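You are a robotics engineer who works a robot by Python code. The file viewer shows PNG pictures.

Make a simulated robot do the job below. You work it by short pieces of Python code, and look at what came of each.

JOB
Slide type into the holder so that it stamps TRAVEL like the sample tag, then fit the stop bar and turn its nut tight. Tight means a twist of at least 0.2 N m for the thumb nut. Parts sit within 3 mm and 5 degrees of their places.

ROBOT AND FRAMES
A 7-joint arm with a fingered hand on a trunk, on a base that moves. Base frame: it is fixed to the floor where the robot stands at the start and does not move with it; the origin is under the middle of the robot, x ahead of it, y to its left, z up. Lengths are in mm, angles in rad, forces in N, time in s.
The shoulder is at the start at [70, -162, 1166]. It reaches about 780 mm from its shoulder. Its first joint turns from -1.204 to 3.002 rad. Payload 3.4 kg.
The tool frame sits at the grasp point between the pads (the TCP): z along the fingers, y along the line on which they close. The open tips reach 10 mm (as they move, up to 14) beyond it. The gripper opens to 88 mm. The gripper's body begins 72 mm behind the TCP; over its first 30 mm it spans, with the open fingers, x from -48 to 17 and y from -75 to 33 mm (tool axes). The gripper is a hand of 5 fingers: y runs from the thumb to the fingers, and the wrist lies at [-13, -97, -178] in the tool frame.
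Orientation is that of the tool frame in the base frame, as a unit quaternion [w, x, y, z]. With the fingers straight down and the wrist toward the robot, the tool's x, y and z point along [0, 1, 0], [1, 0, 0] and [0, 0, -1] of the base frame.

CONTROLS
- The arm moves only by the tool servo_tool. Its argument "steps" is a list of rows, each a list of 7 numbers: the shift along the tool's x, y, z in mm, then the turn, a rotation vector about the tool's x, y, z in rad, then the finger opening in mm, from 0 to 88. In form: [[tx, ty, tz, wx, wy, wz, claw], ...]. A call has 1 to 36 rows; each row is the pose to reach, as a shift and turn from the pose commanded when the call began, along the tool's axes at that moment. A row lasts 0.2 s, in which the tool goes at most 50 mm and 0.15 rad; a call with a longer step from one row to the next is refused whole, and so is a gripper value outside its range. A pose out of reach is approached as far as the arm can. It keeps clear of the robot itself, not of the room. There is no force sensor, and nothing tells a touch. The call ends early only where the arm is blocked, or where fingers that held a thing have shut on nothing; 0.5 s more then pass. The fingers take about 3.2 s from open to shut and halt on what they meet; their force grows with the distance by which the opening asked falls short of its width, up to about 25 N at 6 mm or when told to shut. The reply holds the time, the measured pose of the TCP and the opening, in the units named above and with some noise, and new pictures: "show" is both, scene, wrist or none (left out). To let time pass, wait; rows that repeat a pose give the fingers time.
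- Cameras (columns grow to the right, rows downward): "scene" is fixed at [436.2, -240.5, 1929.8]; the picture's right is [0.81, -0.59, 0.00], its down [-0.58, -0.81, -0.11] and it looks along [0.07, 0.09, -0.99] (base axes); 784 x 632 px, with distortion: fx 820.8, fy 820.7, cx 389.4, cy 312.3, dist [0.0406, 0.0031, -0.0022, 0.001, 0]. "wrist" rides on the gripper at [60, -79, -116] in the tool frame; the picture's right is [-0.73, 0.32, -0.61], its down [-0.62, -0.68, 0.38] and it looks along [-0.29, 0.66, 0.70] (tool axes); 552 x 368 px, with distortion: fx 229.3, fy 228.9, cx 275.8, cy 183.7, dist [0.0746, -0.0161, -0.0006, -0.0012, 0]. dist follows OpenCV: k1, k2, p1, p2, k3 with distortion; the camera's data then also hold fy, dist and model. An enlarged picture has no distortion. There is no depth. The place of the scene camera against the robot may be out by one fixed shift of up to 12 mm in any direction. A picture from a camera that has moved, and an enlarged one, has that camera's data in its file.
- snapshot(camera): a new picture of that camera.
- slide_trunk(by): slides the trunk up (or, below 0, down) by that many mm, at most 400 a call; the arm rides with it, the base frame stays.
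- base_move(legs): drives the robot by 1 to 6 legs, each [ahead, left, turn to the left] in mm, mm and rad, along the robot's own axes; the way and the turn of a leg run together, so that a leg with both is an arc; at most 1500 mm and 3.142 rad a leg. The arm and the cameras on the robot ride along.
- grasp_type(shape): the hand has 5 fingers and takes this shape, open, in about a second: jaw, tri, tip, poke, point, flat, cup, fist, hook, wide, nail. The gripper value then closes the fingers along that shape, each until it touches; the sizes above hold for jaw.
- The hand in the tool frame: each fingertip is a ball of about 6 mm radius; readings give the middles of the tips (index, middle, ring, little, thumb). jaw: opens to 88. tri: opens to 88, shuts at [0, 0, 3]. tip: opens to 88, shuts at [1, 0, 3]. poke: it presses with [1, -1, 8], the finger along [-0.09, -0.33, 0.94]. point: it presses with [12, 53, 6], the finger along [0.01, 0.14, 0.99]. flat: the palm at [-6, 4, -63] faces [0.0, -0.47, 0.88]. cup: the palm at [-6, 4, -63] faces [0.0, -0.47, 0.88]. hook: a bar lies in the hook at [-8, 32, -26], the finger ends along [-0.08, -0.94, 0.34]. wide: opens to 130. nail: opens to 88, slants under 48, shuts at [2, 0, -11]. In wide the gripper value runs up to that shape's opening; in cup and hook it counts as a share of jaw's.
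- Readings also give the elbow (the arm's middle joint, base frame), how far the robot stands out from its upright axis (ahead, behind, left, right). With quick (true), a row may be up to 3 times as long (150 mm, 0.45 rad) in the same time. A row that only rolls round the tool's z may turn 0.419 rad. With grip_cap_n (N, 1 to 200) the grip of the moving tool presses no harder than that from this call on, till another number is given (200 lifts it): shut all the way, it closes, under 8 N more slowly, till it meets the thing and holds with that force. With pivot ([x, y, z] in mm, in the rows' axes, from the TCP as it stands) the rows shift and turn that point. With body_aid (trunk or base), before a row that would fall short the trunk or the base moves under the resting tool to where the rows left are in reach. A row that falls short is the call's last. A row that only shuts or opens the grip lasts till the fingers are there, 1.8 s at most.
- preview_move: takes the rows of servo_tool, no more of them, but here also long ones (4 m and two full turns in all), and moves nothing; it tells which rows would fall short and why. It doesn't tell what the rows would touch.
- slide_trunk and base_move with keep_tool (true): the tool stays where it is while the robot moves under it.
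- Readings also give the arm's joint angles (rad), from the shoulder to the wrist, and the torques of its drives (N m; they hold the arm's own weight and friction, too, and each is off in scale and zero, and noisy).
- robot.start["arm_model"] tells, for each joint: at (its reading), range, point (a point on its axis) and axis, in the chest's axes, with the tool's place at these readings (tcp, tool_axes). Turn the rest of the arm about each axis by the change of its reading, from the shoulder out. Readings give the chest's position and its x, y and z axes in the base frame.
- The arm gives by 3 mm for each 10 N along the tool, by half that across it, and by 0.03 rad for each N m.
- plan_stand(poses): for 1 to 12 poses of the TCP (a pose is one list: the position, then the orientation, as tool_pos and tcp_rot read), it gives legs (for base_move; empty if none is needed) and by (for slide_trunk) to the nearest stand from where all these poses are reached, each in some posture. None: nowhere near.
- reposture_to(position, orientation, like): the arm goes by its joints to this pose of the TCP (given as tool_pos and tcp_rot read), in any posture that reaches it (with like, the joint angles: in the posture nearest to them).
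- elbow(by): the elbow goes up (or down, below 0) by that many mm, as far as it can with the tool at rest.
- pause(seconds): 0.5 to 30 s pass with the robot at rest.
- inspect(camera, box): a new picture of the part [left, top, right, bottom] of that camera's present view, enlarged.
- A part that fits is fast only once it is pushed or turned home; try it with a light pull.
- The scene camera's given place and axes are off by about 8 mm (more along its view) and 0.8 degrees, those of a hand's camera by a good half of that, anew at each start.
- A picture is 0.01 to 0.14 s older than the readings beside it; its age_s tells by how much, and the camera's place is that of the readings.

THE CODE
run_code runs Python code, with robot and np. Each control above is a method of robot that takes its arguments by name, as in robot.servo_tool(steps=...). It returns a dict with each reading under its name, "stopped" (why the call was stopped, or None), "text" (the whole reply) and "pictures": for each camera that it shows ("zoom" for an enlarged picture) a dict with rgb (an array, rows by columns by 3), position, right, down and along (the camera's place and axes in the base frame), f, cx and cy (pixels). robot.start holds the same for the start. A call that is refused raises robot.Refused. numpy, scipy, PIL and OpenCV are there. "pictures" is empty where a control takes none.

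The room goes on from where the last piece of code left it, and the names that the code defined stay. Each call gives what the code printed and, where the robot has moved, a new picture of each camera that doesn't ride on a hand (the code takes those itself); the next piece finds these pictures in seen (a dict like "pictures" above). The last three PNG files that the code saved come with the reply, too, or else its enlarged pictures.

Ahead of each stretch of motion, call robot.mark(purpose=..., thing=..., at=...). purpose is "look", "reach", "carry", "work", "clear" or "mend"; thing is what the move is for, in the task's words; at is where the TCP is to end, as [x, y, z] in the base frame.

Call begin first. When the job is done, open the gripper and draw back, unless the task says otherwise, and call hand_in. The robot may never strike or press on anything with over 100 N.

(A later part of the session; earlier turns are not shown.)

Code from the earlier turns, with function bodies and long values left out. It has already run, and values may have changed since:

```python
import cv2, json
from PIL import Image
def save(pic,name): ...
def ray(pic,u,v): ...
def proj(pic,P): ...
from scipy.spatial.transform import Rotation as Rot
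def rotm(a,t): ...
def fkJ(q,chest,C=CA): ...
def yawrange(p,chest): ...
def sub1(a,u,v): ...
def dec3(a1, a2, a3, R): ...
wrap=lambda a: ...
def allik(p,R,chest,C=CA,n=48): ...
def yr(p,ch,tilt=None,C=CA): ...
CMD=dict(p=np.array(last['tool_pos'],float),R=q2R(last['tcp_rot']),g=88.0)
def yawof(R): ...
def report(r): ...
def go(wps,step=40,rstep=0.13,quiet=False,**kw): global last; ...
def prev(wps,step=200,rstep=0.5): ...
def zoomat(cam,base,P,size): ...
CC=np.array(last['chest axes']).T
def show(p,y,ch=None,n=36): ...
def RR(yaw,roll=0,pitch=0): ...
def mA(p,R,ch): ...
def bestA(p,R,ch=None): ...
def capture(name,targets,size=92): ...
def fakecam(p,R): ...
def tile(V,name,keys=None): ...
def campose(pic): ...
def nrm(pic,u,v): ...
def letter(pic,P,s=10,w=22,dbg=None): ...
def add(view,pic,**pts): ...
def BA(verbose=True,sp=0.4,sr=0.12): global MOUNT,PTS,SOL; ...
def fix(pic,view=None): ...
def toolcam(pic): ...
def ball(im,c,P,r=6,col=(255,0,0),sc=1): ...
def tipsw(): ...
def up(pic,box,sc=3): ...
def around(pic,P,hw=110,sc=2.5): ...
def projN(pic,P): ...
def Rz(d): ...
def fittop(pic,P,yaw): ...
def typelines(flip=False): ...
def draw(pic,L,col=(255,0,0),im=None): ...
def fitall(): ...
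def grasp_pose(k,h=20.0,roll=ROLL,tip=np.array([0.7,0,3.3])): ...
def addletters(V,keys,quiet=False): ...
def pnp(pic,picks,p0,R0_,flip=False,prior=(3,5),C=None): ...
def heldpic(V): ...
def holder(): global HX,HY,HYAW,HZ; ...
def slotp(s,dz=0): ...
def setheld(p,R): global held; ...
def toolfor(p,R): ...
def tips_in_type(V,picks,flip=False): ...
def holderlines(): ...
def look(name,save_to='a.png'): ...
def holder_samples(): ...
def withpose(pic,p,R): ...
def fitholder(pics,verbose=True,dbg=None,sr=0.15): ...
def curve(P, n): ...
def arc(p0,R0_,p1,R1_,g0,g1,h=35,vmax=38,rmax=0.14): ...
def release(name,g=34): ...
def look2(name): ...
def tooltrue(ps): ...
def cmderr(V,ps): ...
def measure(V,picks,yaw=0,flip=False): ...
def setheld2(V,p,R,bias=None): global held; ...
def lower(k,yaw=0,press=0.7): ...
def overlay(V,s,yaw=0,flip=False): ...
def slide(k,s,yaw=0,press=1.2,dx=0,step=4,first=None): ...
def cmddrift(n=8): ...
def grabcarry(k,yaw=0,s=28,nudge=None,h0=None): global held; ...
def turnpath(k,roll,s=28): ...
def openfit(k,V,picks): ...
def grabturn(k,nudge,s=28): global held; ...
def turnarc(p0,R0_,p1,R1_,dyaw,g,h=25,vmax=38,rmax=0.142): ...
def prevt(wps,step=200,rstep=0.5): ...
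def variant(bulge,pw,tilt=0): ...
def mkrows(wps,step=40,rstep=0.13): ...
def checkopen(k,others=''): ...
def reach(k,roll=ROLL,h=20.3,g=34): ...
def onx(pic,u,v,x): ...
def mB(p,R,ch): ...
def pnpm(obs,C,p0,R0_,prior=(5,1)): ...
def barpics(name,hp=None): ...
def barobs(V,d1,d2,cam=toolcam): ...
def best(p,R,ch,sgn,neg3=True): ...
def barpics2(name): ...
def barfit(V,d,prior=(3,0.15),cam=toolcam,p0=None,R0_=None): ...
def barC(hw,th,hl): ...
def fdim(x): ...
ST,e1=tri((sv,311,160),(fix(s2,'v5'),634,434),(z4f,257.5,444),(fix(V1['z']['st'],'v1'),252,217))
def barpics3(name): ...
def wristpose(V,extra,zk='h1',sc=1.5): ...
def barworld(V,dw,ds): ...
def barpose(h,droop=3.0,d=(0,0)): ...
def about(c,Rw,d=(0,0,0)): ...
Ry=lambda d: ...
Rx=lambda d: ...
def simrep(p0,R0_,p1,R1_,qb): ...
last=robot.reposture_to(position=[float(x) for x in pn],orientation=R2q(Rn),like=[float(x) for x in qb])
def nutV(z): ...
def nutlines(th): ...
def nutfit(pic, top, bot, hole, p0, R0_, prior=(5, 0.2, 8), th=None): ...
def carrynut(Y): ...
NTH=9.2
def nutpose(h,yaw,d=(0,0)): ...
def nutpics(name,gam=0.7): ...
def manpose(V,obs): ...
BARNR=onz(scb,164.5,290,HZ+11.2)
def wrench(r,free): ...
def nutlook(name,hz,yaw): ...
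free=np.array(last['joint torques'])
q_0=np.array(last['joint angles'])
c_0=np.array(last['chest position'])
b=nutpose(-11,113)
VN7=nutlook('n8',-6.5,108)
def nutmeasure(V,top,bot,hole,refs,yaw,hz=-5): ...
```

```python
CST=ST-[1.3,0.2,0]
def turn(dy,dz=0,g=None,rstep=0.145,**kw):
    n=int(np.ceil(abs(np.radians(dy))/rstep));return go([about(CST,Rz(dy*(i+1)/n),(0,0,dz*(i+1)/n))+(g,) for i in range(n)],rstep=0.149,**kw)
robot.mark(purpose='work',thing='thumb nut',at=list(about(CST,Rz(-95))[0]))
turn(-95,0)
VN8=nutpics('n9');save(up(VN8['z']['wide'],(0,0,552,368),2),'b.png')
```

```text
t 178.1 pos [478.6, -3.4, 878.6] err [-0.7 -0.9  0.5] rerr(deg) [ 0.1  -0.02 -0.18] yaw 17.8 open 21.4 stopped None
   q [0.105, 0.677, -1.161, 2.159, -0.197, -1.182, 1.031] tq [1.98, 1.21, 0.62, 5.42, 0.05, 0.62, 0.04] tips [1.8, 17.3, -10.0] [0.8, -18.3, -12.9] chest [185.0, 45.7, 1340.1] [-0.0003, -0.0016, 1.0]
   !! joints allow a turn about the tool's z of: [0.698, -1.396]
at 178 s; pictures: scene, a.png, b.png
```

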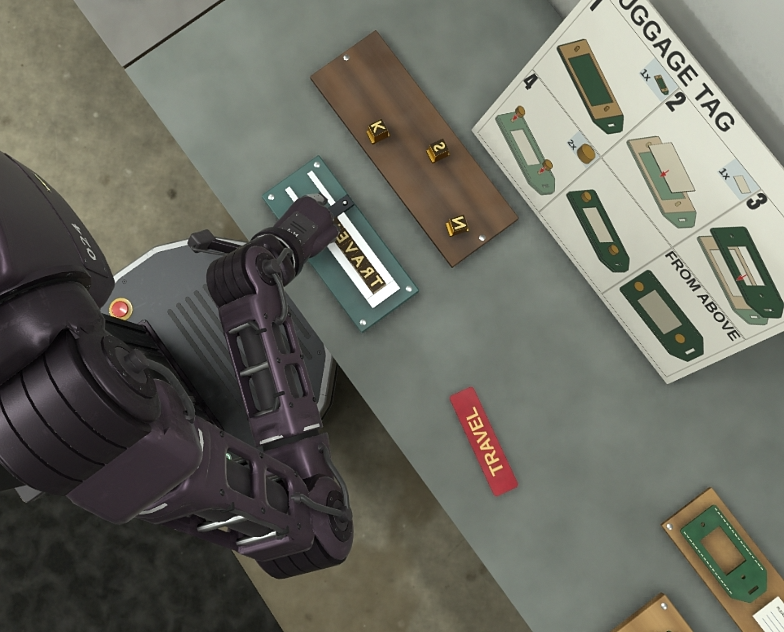

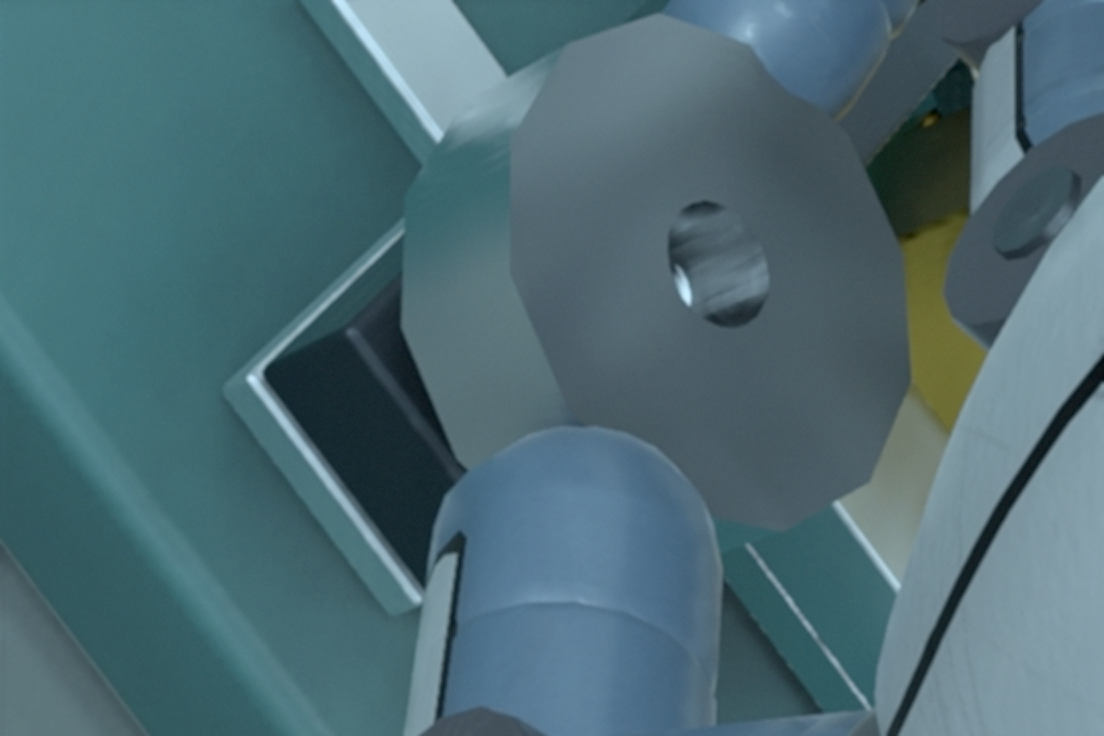

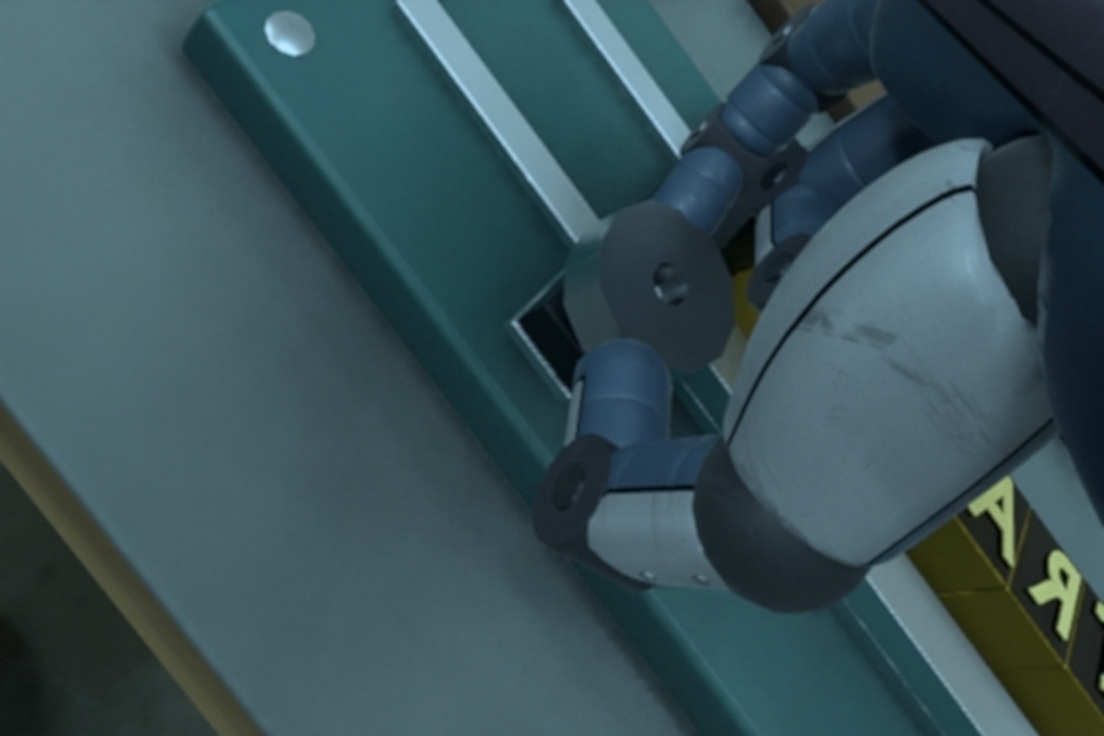

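```python
V=VN8;w2_=up(V['z']['wide'],(0,0,552,368),2)
ps=manpose(V,[(V['pic'],PTS['pa'],(246,377)),(w2_,PTS['r2'],(289,33))]);V['ps']=ps;cmderr(V,ps);pic=withpose(V['pic'],*ps)
p,R=nutfit(pic,[(662,13),(567,44),(512,138),(511,272),(782,531),(869,483),(911,380)],[(405,191),(401,325)],(719,263.5),ST+[0,0,-4],Rz(13),prior=(5,5,20),th=0.1);print(p-ST,R[:,2])
o,d=ray(pic,719,263.5);A=np.c_[d,[0,0,-1]];t=np.linalg.lstsq(A,ST-o,rcond=None)[0];print(t[1]-NTH,np.linalg.norm(A@t-(ST-o)))
ims=[]
for V,c in((VN7,(718,277)),(VN8,(719,263))):
    ims.append(cv2.resize(V['pic']['rgb'][c[1]-80:c[1]+80,c[0]-80:c[0]+80],None,fx=3,fy=3,interpolation=cv2.INTER_CUBIC))
Image.fromarray(np.clip(255*(np.hstack(ims)/255.)**0.6,0,255).astype(np.uint8)).save('a.png')
print(proj(pic,ST)-proj(pic,ST+[0,0,1]))
```

```text
cam corr [-0.04 -0.92  0.04 -0.11  0.01  0.16] res mm [ 0.14 -0.09 -0.13  0.1 ]
n9 true-cmd [ 1.23 -0.89  1.1 ] [ 0.02 -0.05  0.01]
nut base [480.69  -1.88 885.43] rot [ 0.07  0.16 -1.56] th 9.19 rms 1.0
[ 0.685 -0.478 -5.266] [ 0.003 -0.001  1.   ]
-4.4520597491982485 0.252848303260177
[-12.206   5.445]
at 178 s; pictures: a.png
```

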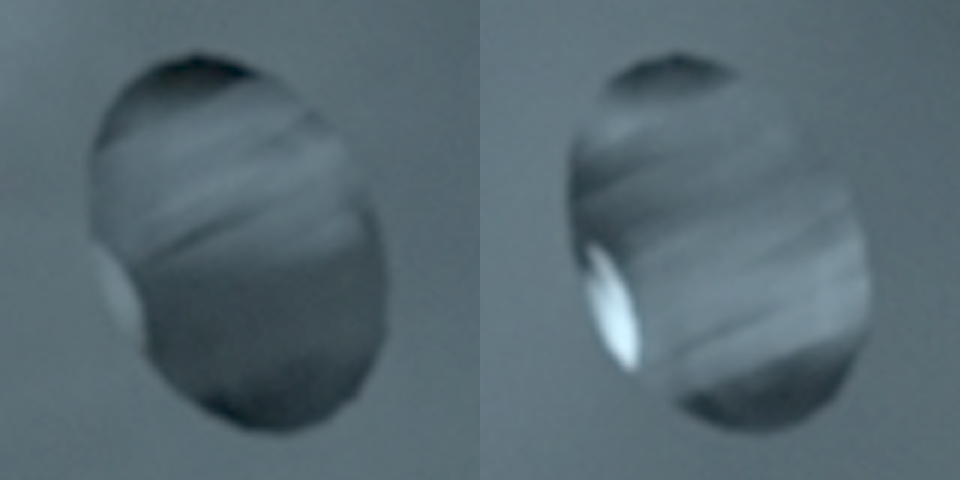

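```python
NZ=-4.45;YA,YB=106,4;PITCH=1.1;TOT=95
def handat(yaw,nz):
    R=RR(yaw,0,-1.2);return CST+[0,0,nz-0.8]-R@[1.2,-0.8,-6.3],R
def cyc(y_from,ya=None,yb=None,cap=9):
    ya=YA if ya is None else ya;yb=YB if yb is None else yb
    w=[(CMD['p'],CMD['R'],33)]
    n=int(np.ceil(np.radians(ya-y_from)/0.146));w+=[handat(y_from+(ya-y_from)*(i+1)/n,NZ)+(33,) for i in range(n)]
    w+=[handat(ya,NZ)+(0,)]
    n=int(np.ceil(np.radians(ya-yb)/0.146));w+=[handat(ya+(yb-ya)*(i+1)/n,NZ-PITCH*(ya-yb)/360*(i+1)/n)+(0,) for i in range(n)]
    return w
w=cyc(18,103,4);t=prevt(w);print(t);assert 'every' in t[1]
robot.mark(purpose='work',thing='thumb nut',at=list(w[-1][0]))
go(w,rstep=0.1499,grip_cap_n=9);NZ-=PITCH*99/360;TOT+=99
VN9=nutpics('n10')
```

```text
(25, 'every row is in reach')
t 185.2 pos [478.3, -1.5, 878.7] err [-1.4  1.2 -0.2] rerr(deg) [ 0.03  0.31 -0.03] yaw 4.0 open 20.7 stopped None
   q [0.007, 0.571, -1.082, 2.149, -0.333, -1.337, 1.15] tq [2.14, 2.13, 1.12, 5.29, -0.37, 0.14, -0.01] tips [2.6, 15.9, -10.4] [0.8, -18.3, -12.9] chest [186.3, 46.6, 1339.8] [0.0, -0.0011, 1.0]
   !! joints allow a turn about the tool's z of: [0.524, -4.887]
at 185 s; pictures: scene, a.png
```

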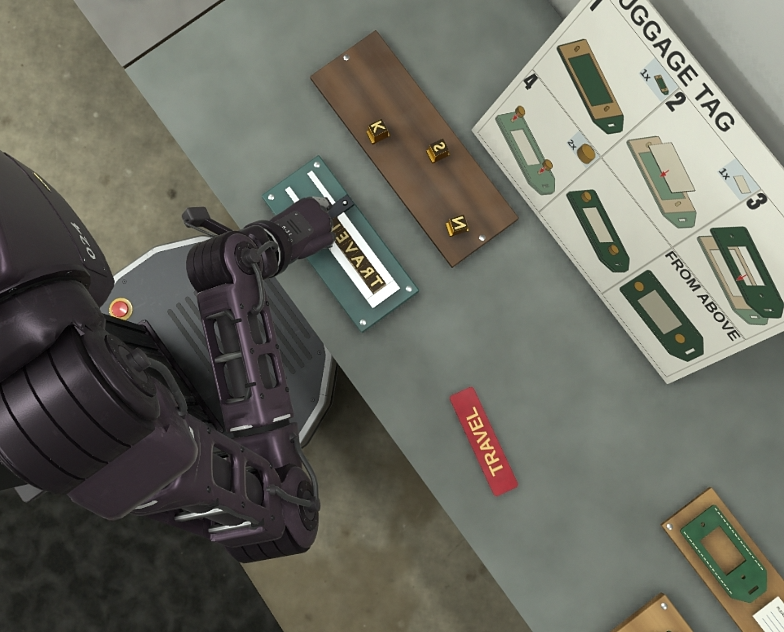

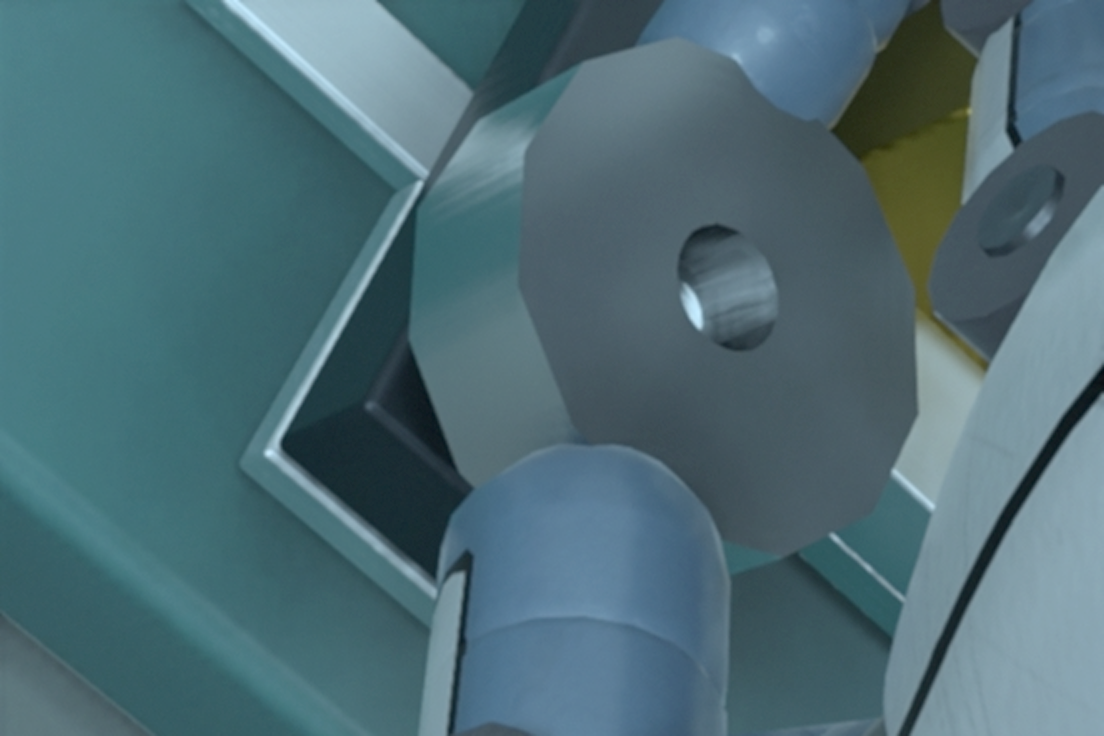

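```python
STR=[]
def stroke(y_from=4,ya=106,yb=4,cap=9,sink=True):
    global NZ,TOT
    w=cyc(y_from,ya,yb)
    t=prevt(w);print(t)
    assert 'every' in t[1]
    robot.mark(purpose='work',thing='thumb nut',at=[float(x) for x in w[-1][0]])
    r=go(w,rstep=0.1499,grip_cap_n=cap)
    NZ-=PITCH*(ya-yb)/360;TOT+=ya-yb
    STR.append((TOT,NZ,r['opening'],r['joint torques'],r['fingertips'],r['tool_pos'],r['tcp_rot']))
    print('TOT',TOT,'NZ',round(NZ,2),'open',r['opening'],'tq',r['joint torques'],'tips',r['fingertips'][0],r['fingertips'][4])
    return r
stroke()
VN10=nutpics('n10')
Image.fromarray(np.clip(255*(VN9['pic']['rgb']/255.)**0.7,0,255).astype(np.uint8)).save('b.png')
```

```text
(28, 'every row is in reach')
t 193.0 pos [479.3, -2.6, 878.5] err [-0.4  0.1 -0.1] rerr(deg) [ 0.13 -0.09 -0.19] yaw 3.8 open 21.0 stopped None
   q [-0.009, 0.572, -1.072, 2.15, -0.347, -1.326, 1.148] tq [1.86, 1.86, 0.84, 4.78, -0.33, -0.09, -0.04] tips [2.5, 15.9, -11.0] [1.0, -18.3, -11.6] chest [186.4, 46.9, 1340.2] [0.0, -0.0008, 1.0]
   !! joints allow a turn about the tool's z of: [0.524, -4.887]
TOT 296 NZ -5.06 open 21.0 tq [1.86, 1.86, 0.84, 4.78, -0.33, -0.09, -0.04] tips [2.5, 15.9, -11.0] [1.0, -18.3, -11.6]
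at 193 s; pictures: scene, a.png, b.png
```

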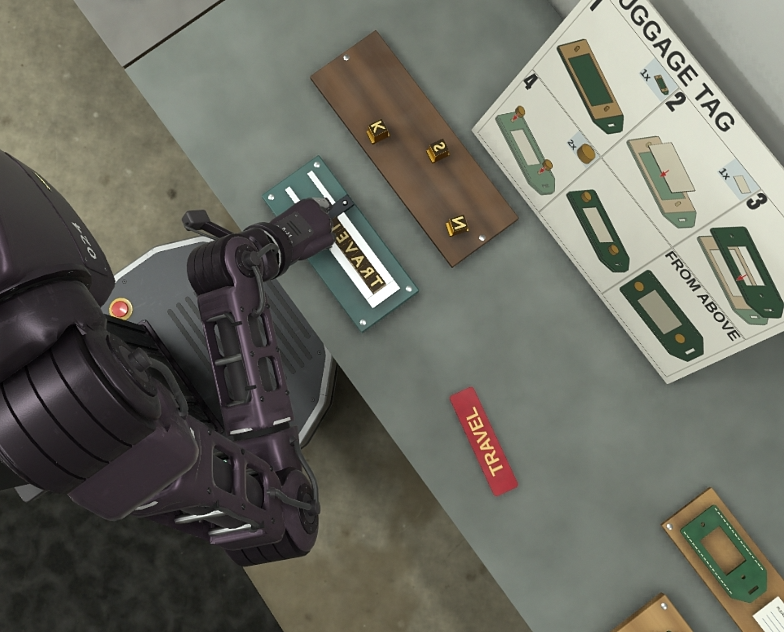

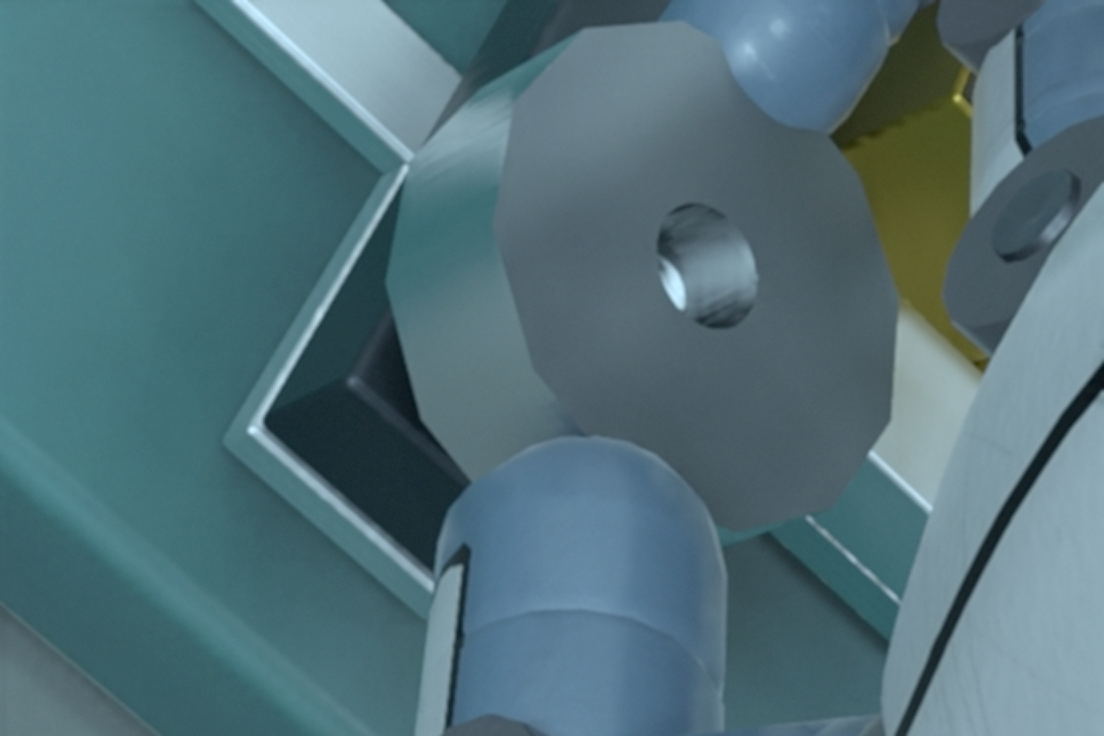

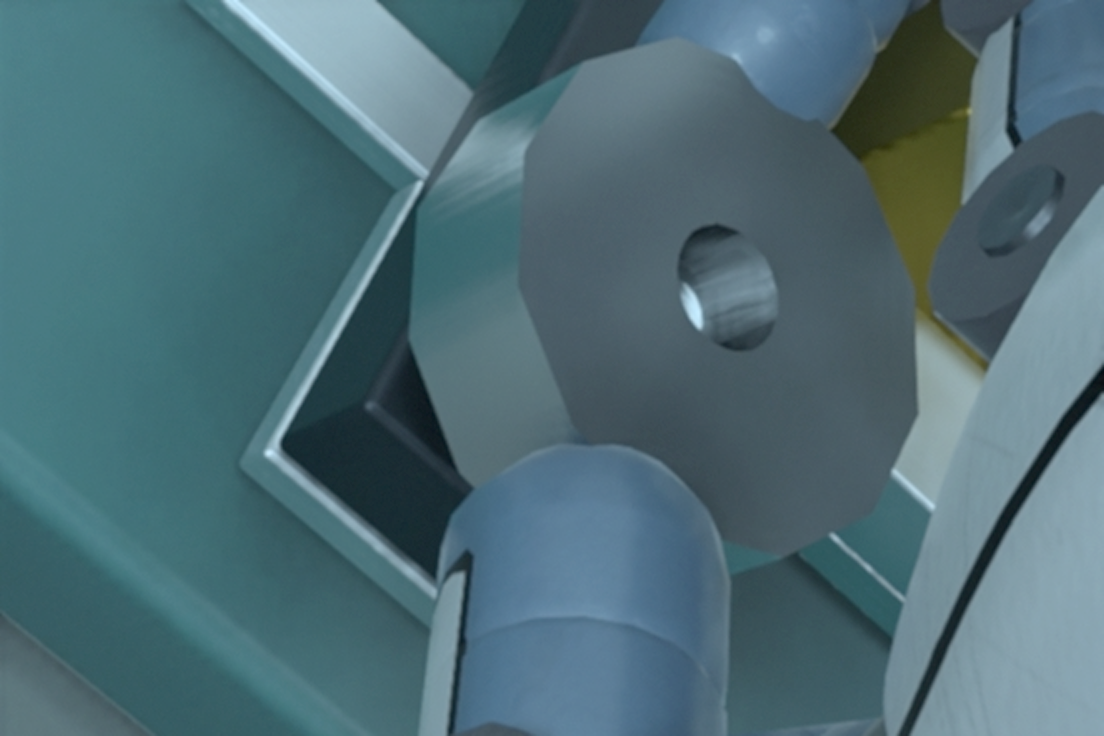

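```python
print(PTS)
p,R=nutmeasure(VN10,[(583,30),(523,92),(496,222),(535,370),(831,510),(891,420),(898,300),(858,180),(684,21)],[(387,281),(420,418)],(708,266),[(PTS['pa'],(253,430))],0)
print(NTH)
```

```text
{'T': array([ 697.158, -107.99 ,  891.248]), 'A': array([694.248, -64.706, 891.234]), 'S': array([684.028, -17.916, 891.241]), 'L': array([679.738,  28.865, 891.236]), 'R': array([677.598,  81.239, 891.222]), 'V': array([670.615, 137.159, 891.229]), 'K': array([636.381,  51.851, 891.23 ]), 'E': array([641.583, -53.244, 891.26 ]), 'N': array([ 644.067, -112.362,  891.27 ]), 'r1': array([546.337,  64.42 , 866.905]), 'r2': array([472.467,  64.989, 866.931]), 'gfo': array([536.11 ,  61.129, 869.306]), 'gfi': array([528.811,  61.19 , 869.304]), 'gni': array([499.916,  61.395, 869.327]), 'gno': array([492.694,  61.582, 869.314]), 'st': array([479.938,  -1.367, 890.969]), 'pin': array([543.931,  -1.936, 882.358]), 'pa': array([471.225,   6.275, 869.447]), 'pb': array([471.215,  -9.166, 869.457]), 'pc': array([491.845,   6.176, 869.409]), 'lno': array([492.149, -10.374, 878.391]), 'lni': array([501.936, -10.342, 878.346]), 'lfo': array([535.539, -10.578, 878.353]), 'lfi': array([525.847, -10.481, 878.347])}
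cam corr [-0.46 -0.7  -0.03 -0.    0.    0.  ] res mm [0.   0.01]
n10 true-cmd [ 0.61 -0.98  0.51] [ 0.05 -0.25 -0.09]
nut base [480.17  -1.79 884.98] rot [  0.68   0.68 -13.  ] th 9.21 rms 2.58
disc base - stud top [ 0.17 -0.39 -5.72] axis [ 0.011 -0.013  1.   ] | on-axis disc base -5.28 miss 0.32 nut yaw -13.0
tips [15.737  1.238 -0.236] [-18.286  -2.591  -0.502]
9.2
at 193 s; pictures: none, as the robot has not moved
```

```python
NZ=-5.4
VS=[VN9,VN10]
def gam(V): return np.clip(255*(V['pic']['rgb']/255.)**0.7,0,255).astype(np.uint8)
for i in range(3):
    r=stroke()
    VS.append(nutpics('n%d'%(11+i)))
    if r['stopped'] or abs(r['joint torques'][6])>0.15: break
for V,n in zip(VS[-3:],'abc'): Image.fromarray(gam(V)).save(n+'.png')
```

```text
(28, 'every row is in reach')
t 200.7 pos [479.3, -2.8, 878.9] err [-0.4 -0.1  1. ] rerr(deg) [ 0.12  0.07 -0.19] yaw 3.8 open 19.6 stopped None
   q [-0.028, 0.559, -1.044, 2.142, -0.346, -1.314, 1.121] tq [2.19, 1.6, 0.8, 4.6, -0.43, 0.1, -0.04] tips [1.9, 15.8, -10.0] [2.2, -17.5, -11.0] chest [185.0, 47.2, 1341.2] [-0.0003, -0.0009, 1.0]
   !! joints allow a turn about the tool's z of: [0.524, -4.887]
TOT 398 NZ -5.71 open 19.6 tq [2.19, 1.6, 0.8, 4.6, -0.43, 0.1, -0.04] tips [1.9, 15.8, -10.0] [2.2, -17.5, -11.0]
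(28, 'every row is in reach')
t 208.3 pos [479.1, -2.8, 878.4] err [-0.6 -0.1  0.8] rerr(deg) [ 0.36 -0.   -0.02] yaw 4.0 open 20.3 stopped None
   q [-0.009, 0.571, -1.068, 2.143, -0.34, -1.318, 1.147] tq [2.3, 1.23, 0.77, 5.08, -0.31, 0.3, 0.0] tips [1.9, 16.3, -11.6] [0.4, -17.6, -11.6] chest [185.9, 47.6, 1339.1] [-0.0004, -0.0012, 1.0]
   !! joints allow a turn about the tool's z of: [0.524, -4.887]
TOT 500 NZ -6.02 open 20.3 tq [2.3, 1.23, 0.77, 5.08, -0.31, 0.3, 0.0] tips [1.9, 16.3, -11.6] [0.4, -17.6, -11.6]
(28, 'every row is in reach')
t 216.0 pos [479.1, -3.5, 876.9] err [-0.6 -0.8 -0.4] rerr(deg) [ 0.21 -0.17 -0.51] yaw 3.5 open 20.3 stopped None
   q [-0.019, 0.564, -1.058, 2.142, -0.351, -1.319, 1.141] tq [2.29, 2.12, 1.2, 4.97, -0.65, -0.3, -0.11] tips [1.8, 16.4, -9.3] [1.6, -18.1, -11.4] chest [185.1, 47.7, 1339.8] [-0.0001, -0.0007, 1.0]
   !! joints allow a turn about the tool's z of: [0.524, -4.887]
TOT 602 NZ -6.33 open 20.3 tq [2.29, 2.12, 1.2, 4.97, -0.65, -0.3, -0.11] tips [1.8, 16.4, -9.3] [1.6, -18.1, -11.4]
at 216 s; pictures: scene, a.png, b.png, c.png
```

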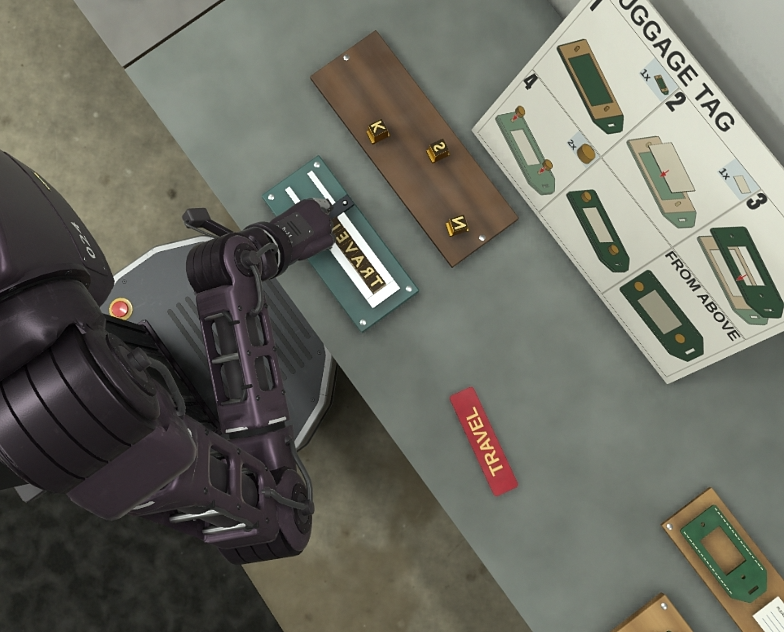

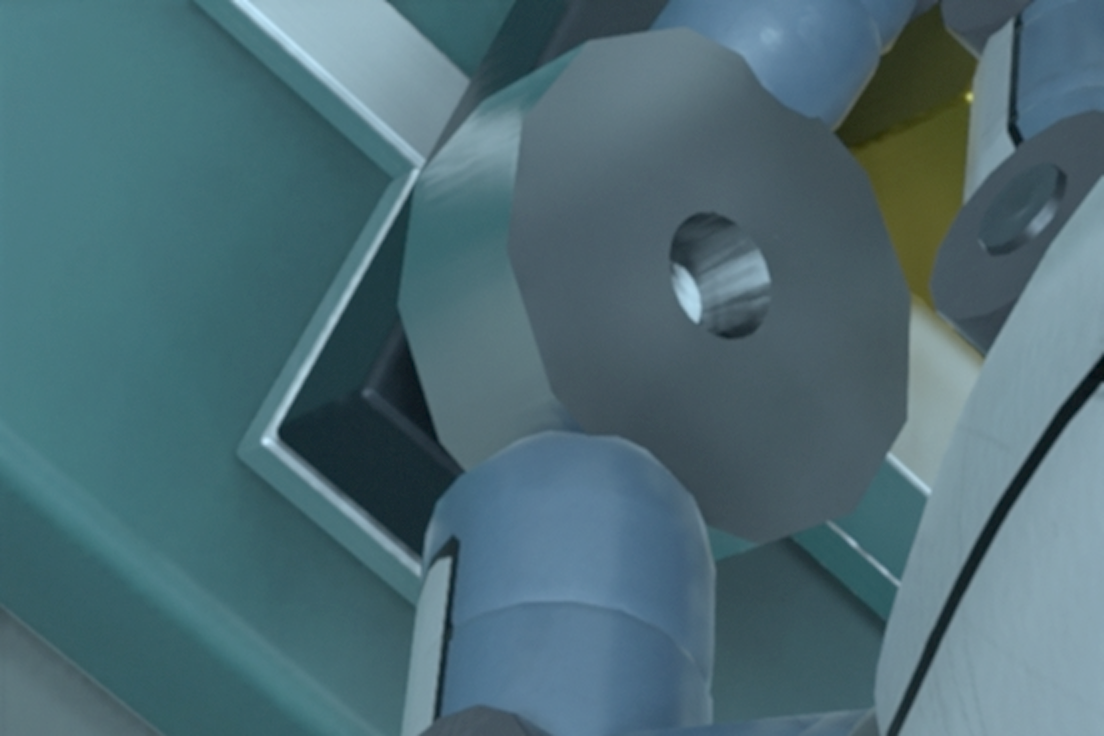

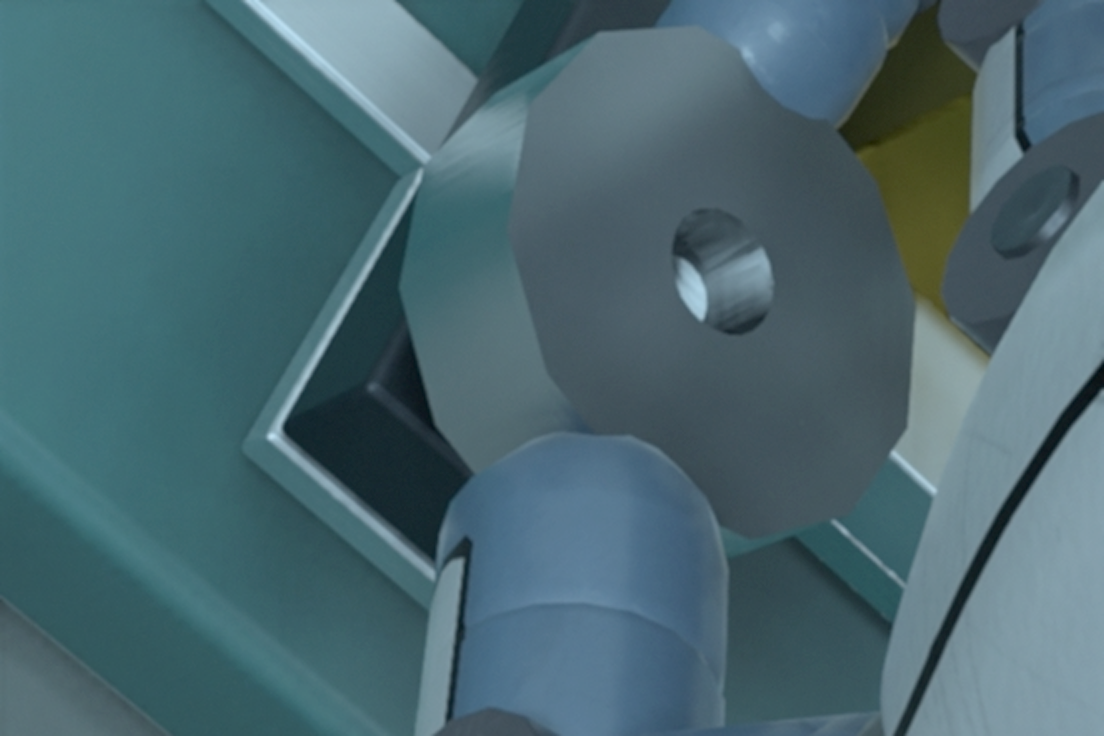

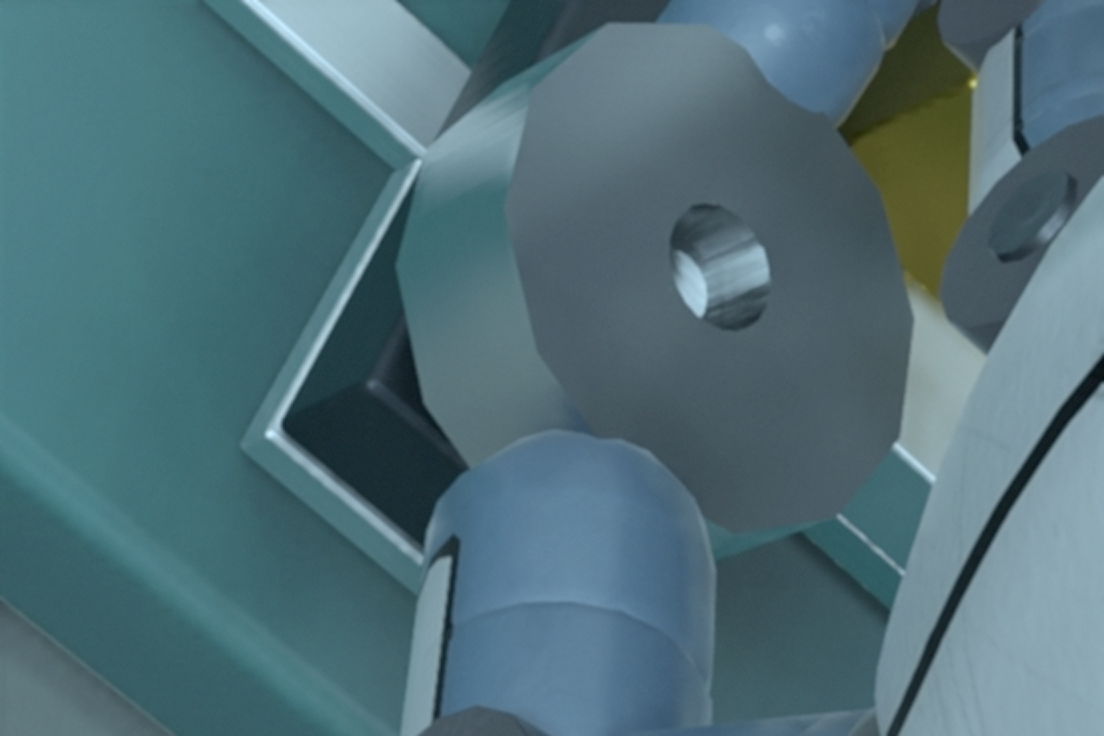

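```python
import cv2
def holecrop(V,guess=(720,272)):
    im=gam(V);g=cv2.GaussianBlur(cv2.cvtColor(im,cv2.COLOR_RGB2GRAY).astype(np.float32),(0,0),1.2)
    gx=cv2.Sobel(g,cv2.CV_32F,1,0);gy=cv2.Sobel(g,cv2.CV_32F,0,1)
    # ellipse shape from the model
    pic=withpose(VN10['pic'],*VN10['ps']);a=np.linspace(0,2*np.pi,90,endpoint=False);c=np.array([480.17,-1.79,894.2])
    best=None
    for rad in (3.0,3.1,3.2,3.3):
        E=projN(pic,c+rad*np.c_[np.cos(a),np.sin(a),0*a])-proj(pic,c);T=np.roll(E,-1,0)-np.roll(E,1,0);N=np.c_[T[:,1],-T[:,0]];N/=np.linalg.norm(N,axis=1)[:,None]
        for u in range(guess[0]-40,guess[0]+41):
            for v in range(guess[1]-40,guess[1]+41):
                P=np.round(E+[u,v]).astype(int);s=np.minimum(np.abs(gx[P[:,1],P[:,0]]*N[:,0]+gy[P[:,1],P[:,0]]*N[:,1]),40).mean()
                if best is None or s>best[0]:best=(s,u,v,rad)
    s,u,v,rad=best
    d=proj(pic,c-[0,0,1])-proj(pic,c)
    return im[v-75:v+75,u-75:u+75],(u,v,rad,round(float(s),1)),d
def sheet(Vs,name='a.png'):
    cs=[]
    for V in Vs:
        if 'hc' not in V:V['hc']=holecrop(V)
        c,info,d=V['hc'];print(info,d.round(1));c=cv2.resize(c,None,fx=2,fy=2,interpolation=cv2.INTER_CUBIC).copy()
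        dn=d/np.linalg.norm(d)
        for k in range(-50,51,10):cv2.circle(c,tuple(int(x) for x in np.round(150+2*k*dn)),2 if k else 3,(255,0,0) if k else (255,255,0),-1)
        cs.append(c)
    while len(cs)%4:cs.append(np.zeros_like(cs[0]))
    Image.fromarray(np.vstack([np.hstack(cs[i:i+4]) for i in range(0,len(cs),4)])).save(name)
sheet(VS)
```

```text
(728, 287, 3.3, 34.6) [-12.6   5.8]
(707, 265, 3.3, 33.5) [-12.6   5.8]
(721, 275, 3.3, 32.7) [-12.6   5.8]
(722, 270, 3.3, 31.8) [-12.6   5.8]
(720, 266, 3.3, 33.2) [-12.6   5.8]
at 216 s; pictures: a.png
```

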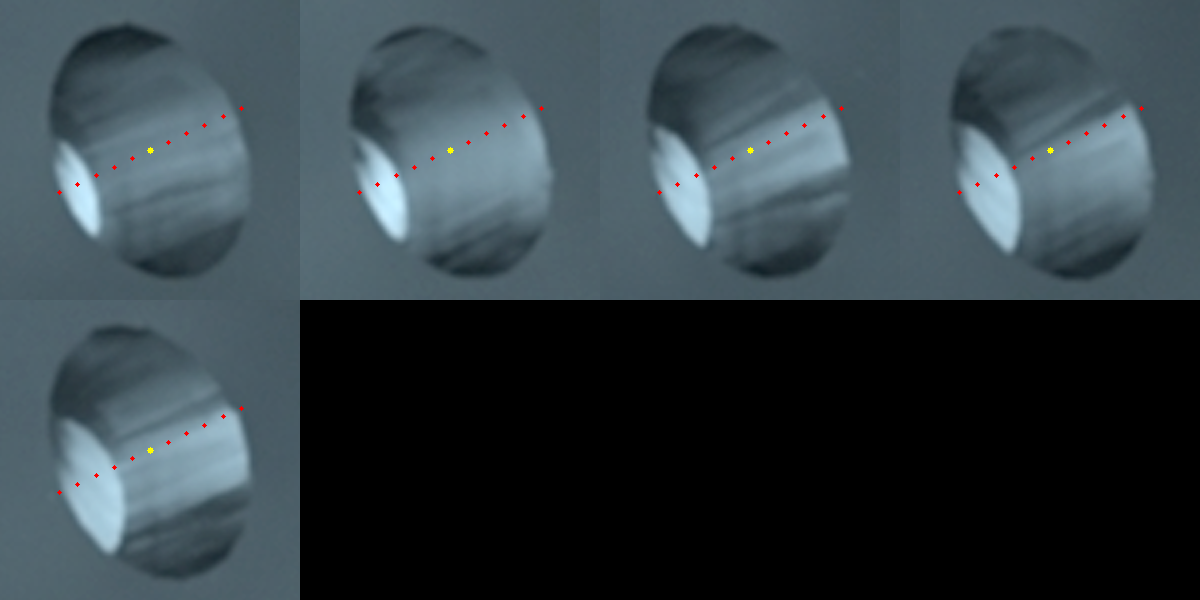

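```python
from scipy.ndimage import map_coordinates
def cres(V,lo=-45,hi=42):
    if 'hc' not in V:V['hc']=holecrop(V)
    c,info,d=V['hc'];g=cv2.cvtColor(c,cv2.COLOR_RGB2GRAY).astype(float);dn=d/np.linalg.norm(d);nn=np.array([dn[1],-dn[0]])
    ks=np.arange(lo,hi,0.25);pr=np.mean([map_coordinates(g,[75+ks*dn[1]+o*nn[1],75+ks*dn[0]+o*nn[0]],order=1) for o in range(-4,12,2)],0)
    gr=np.convolve(np.gradient(pr),np.ones(7)/7,'same');return float(ks[np.argmax(gr)]),round(float(gr.max()),1)
print([cres(V) for V in VS])
PITCH=0.9;NZ=-6.2
for i in range(4):
    r=stroke()
    VS.append(nutpics('n%d'%(9+len(VS))));c0,c1=cres(VS[-2]),cres(VS[-1]);print('crescent',c0,c1)
    if r['stopped'] or abs(r['joint torques'][6])>0.2 or not(2.2<c0[0]-c1[0]<5.5): break
sheet(VS,'b.png');Image.fromarray(gam(VS[-1])).save('a.png')
```

```text
[(33.5, 5.6), (29.75, 5.4), (27.5, 4.7), (23.0, 4.6), (20.25, 3.2)]
(28, 'every row is in reach')
t 223.6 pos [479.5, -2.0, 876.8] err [-0.2  0.7 -0.4] rerr(deg) [ 0.21 -0.17 -0.19] yaw 3.8 open 20.0 stopped None
   q [-0.014, 0.565, -1.065, 2.14, -0.349, -1.318, 1.145] tq [2.62, 3.19, 1.99, 4.11, -0.67, -0.59, -0.05] tips [1.8, 16.4, -9.3] [2.4, -18.1, -12.1] chest [185.5, 47.8, 1339.2] [-0.0001, -0.0002, 1.0]
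   !! joints allow a turn about the tool's z of: [0.524, -4.887]
TOT 704 NZ -6.46 open 20.0 tq [2.62, 3.19, 1.99, 4.11, -0.67, -0.59, -0.05] tips [1.8, 16.4, -9.3] [2.4, -18.1, -12.1]
crescent (20.25, 3.2) (-44.25, 3.3)
(728, 287, 3.3, 34.6) [-12.6   5.8]
(707, 265, 3.3, 33.5) [-12.6   5.8]
(721, 275, 3.3, 32.7) [-12.6   5.8]
(722, 270, 3.3, 31.8) [-12.6   5.8]
(720, 266, 3.3, 33.2) [-12.6   5.8]
(739, 285, 3.3, 30.7) [-12.6   5.8]
at 224 s; pictures: scene, b.png, a.png
```

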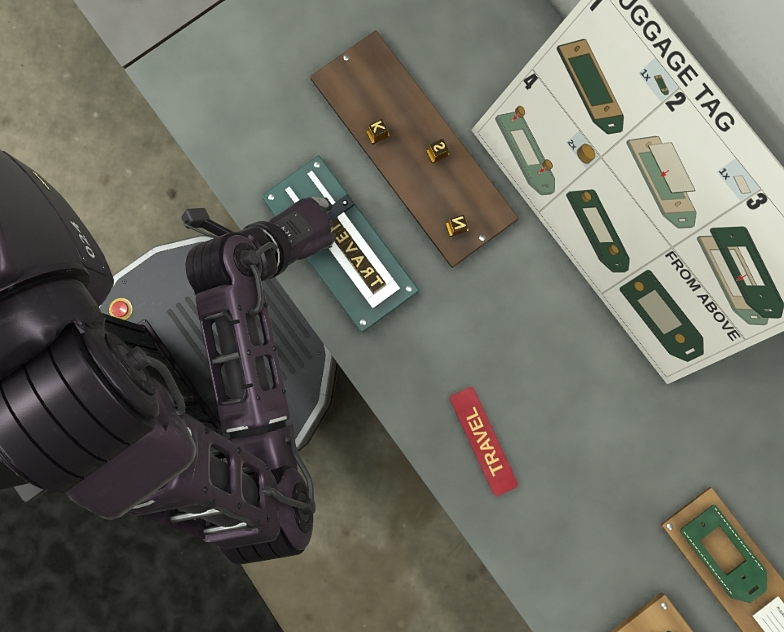

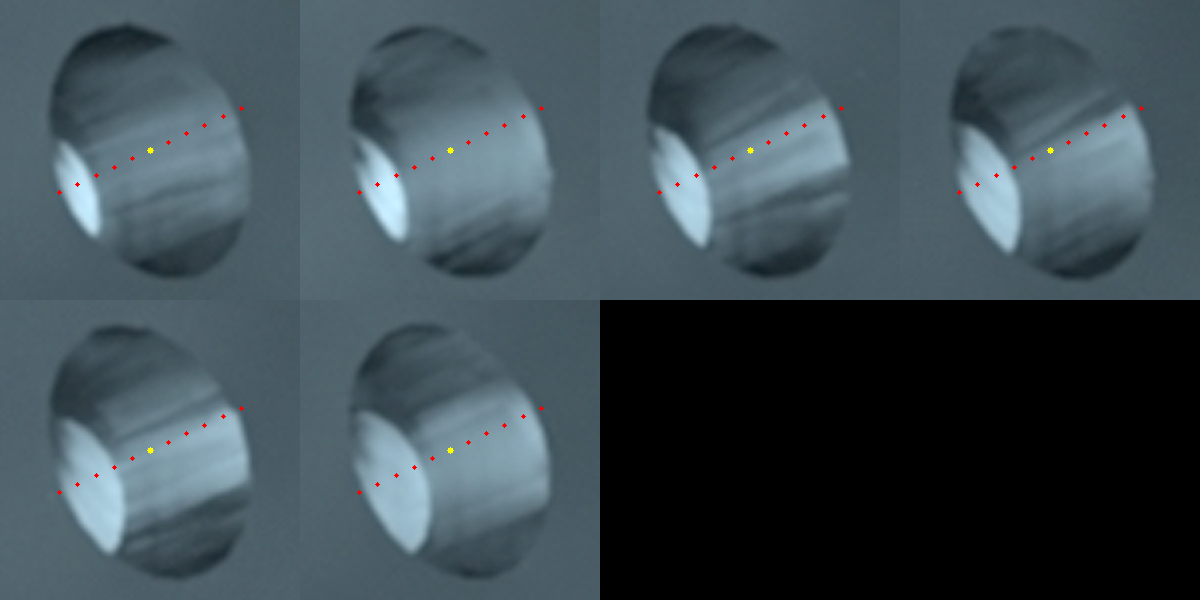

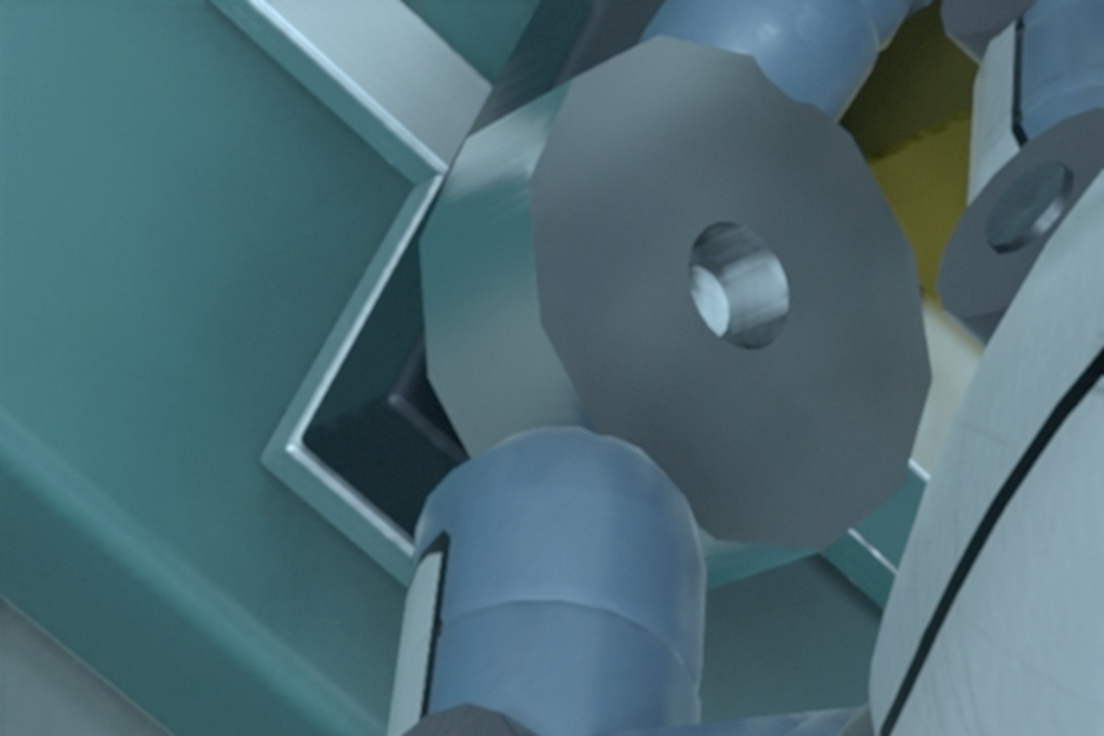

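```python
CR=[cres(V)[0] for V in VS[:-1]];CR.append(cres(VS[-1],CR[-1]-10,CR[-1]+5)[0]);print(CR)
p,R=nutmeasure(VS[-1],[(660,35),(569,82),(531,190),(541,325),(707,535),(819,547),(900,487),(931,376),(914,250),(752,56)],[(470,135),(420,242),(428,378)],(739,285),[(PTS['pa'],(293,448))],0)
free=np.array([2.14,2.13,1.12,5.29,-0.37,0.14,-0.01]);wrench(last,free);cmddrift()
```

```text
[33.5, 29.75, 27.5, 23.0, 20.25, 17.0]
cam corr [ 0.88 -0.4   0.7  -0.   -0.   -0.  ] res mm [ 0.01 -0.01]
n14 true-cmd [ 1.58  0.41 -0.94] [ 0.31 -0.23 -0.24]
nut base [482.09  -2.77 881.7 ] rot [ 0.13 -1.02  3.36] th 9.19 rms 2.69
disc base - stud top [ 2.09 -1.37 -9.  ] axis [-0.018 -0.003  1.   ] | on-axis disc base -6.55 miss 0.18 nut yaw 3.4
tips [17.304  1.888 -4.754] [-17.22    0.21   -2.826]
wrench on world [ 2.07 -0.95 -1.39 -0.45  0.21 -0.33]
cmd drift [-0.45  0.04 -0.48] [0.07 0.24 0.29]
at 224 s; pictures: scene
```

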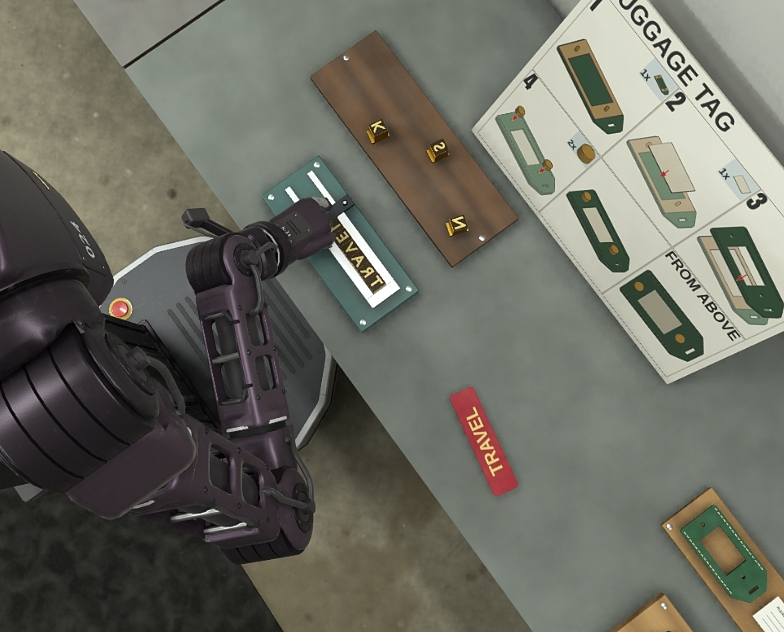

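```python
NZ+=0.25
def more(n,cap=9):
    for i in range(n):
        r=stroke(cap=cap)
        VS.append(nutpics('n%d'%(9+len(VS))));c=cres(VS[-1],CR[-1]-8,CR[-1]+4);CR.append(c[0]);print('crescent',CR[-2],c)
        if r['stopped'] or abs(r['joint torques'][6])>0.2 or not(2.0<CR[-2]-CR[-1]<5.5): break
    sheet(VS[-8:],'b.png');Image.fromarray(gam(VS[-1])).save('a.png')
more(4)
```

```text
(28, 'every row is in reach')
t 231.3 pos [478.9, -2.6, 875.8] err [-0.8  0.1 -1.4] rerr(deg) [ 0.21 -0.17 -0.11] yaw 3.9 open 20.5 stopped None
   q [-0.012, 0.571, -1.068, 2.14, -0.351, -1.314, 1.15] tq [1.31, 1.65, 0.55, 5.28, -0.11, 0.02, 0.0] tips [1.8, 16.4, -9.3] [0.6, -17.1, -11.8] chest [186.0, 47.4, 1340.5] [0.0004, -0.0011, 1.0]
   !! joints allow a turn about the tool's z of: [0.524, -4.887]
TOT 806 NZ -6.46 open 20.5 tq [1.31, 1.65, 0.55, 5.28, -0.11, 0.02, 0.0] tips [1.8, 16.4, -9.3] [0.6, -17.1, -11.8]
crescent 17.0 (12.0, 2.4)
(28, 'every row is in reach')
t 239.1 pos [480.4, -1.9, 877.0] err [0.7 0.8 0.1] rerr(deg) [-0.2  -0.1  -0.11] yaw 3.9 open 19.3 stopped None
   q [-0.007, 0.564, -1.07, 2.14, -0.349, -1.326, 1.141] tq [1.21, 2.06, 0.47, 3.6, -0.06, 0.02, -0.04] tips [1.9, 14.8, -10.2] [2.4, -17.9, -10.8] chest [184.8, 48.5, 1339.4] [-0.0004, -0.001, 1.0]
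   !! joints allow a turn about the tool's z of: [0.524, -4.887]
TOT 908 NZ -6.71 open 19.3 tq [1.21, 2.06, 0.47, 3.6, -0.06, 0.02, -0.04] tips [1.9, 14.8, -10.2] [2.4, -17.9, -10.8]
crescent 12.0 (8.25, 2.1)
(28, 'every row is in reach')
t 246.7 pos [480.4, -2.7, 876.0] err [ 0.7  0.  -0.6] rerr(deg) [ 0.04 -0.18  0.13] yaw 4.1 open 19.7 stopped None
   q [-0.03, 0.56, -1.045, 2.14, -0.351, -1.309, 1.122] tq [2.07, 1.63, 1.09, 5.59, -0.46, 0.04, 0.0] tips [2.7, 15.7, -9.8] [2.2, -16.5, -11.6] chest [185.3, 48.0, 1339.7] [0.0001, -0.0007, 1.0]
   !! joints allow a turn about the tool's z of: [0.524, -4.887]
TOT 1010 NZ -6.97 open 19.7 tq [2.07, 1.63, 1.09, 5.59, -0.46, 0.04, 0.0] tips [2.7, 15.7, -9.8] [2.2, -16.5, -11.6]
crescent 8.25 (5.25, 1.0)
(28, 'every row is in reach')
t 254.5 pos [480.0, -2.9, 876.4] err [ 0.3 -0.2  0. ] rerr(deg) [ 0.04 -0.01 -0.35] yaw 3.6 open 20.5 stopped None
   q [-0.014, 0.564, -1.063, 2.14, -0.346, -1.323, 1.14] tq [1.77, 1.79, -0.02, 4.15, -0.08, 0.39, 0.02] tips [2.7, 15.7, -9.8] [0.4, -17.7, -11.9] chest [185.9, 47.0, 1340.5] [-0.0002, -0.0015, 1.0]
   !! joints allow a turn about the tool's z of: [0.524, -4.887]
TOT 1112 NZ -7.22 open 20.5 tq [1.77, 1.79, -0.02, 4.15, -0.08, 0.39, 0.02] tips [2.7, 15.7, -9.8] [0.4, -17.7, -11.9]
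crescent 5.25 (0.5, 0.2)
(721, 275, 3.3, 32.7) [-12.6   5.8]
(722, 270, 3.3, 31.8) [-12.6   5.8]
(720, 266, 3.3, 33.2) [-12.6   5.8]
(739, 285, 3.3, 30.7) [-12.6   5.8]
(714, 266, 3.3, 33.7) [-12.6   5.8]
(716, 285, 3.3, 32.1) [-12.6   5.8]
(721, 275, 3.3, 31.3) [-12.6   5.8]
(711, 272, 3.3, 31.8) [-12.6   5.8]
at 255 s; pictures: scene, b.png, a.png
```

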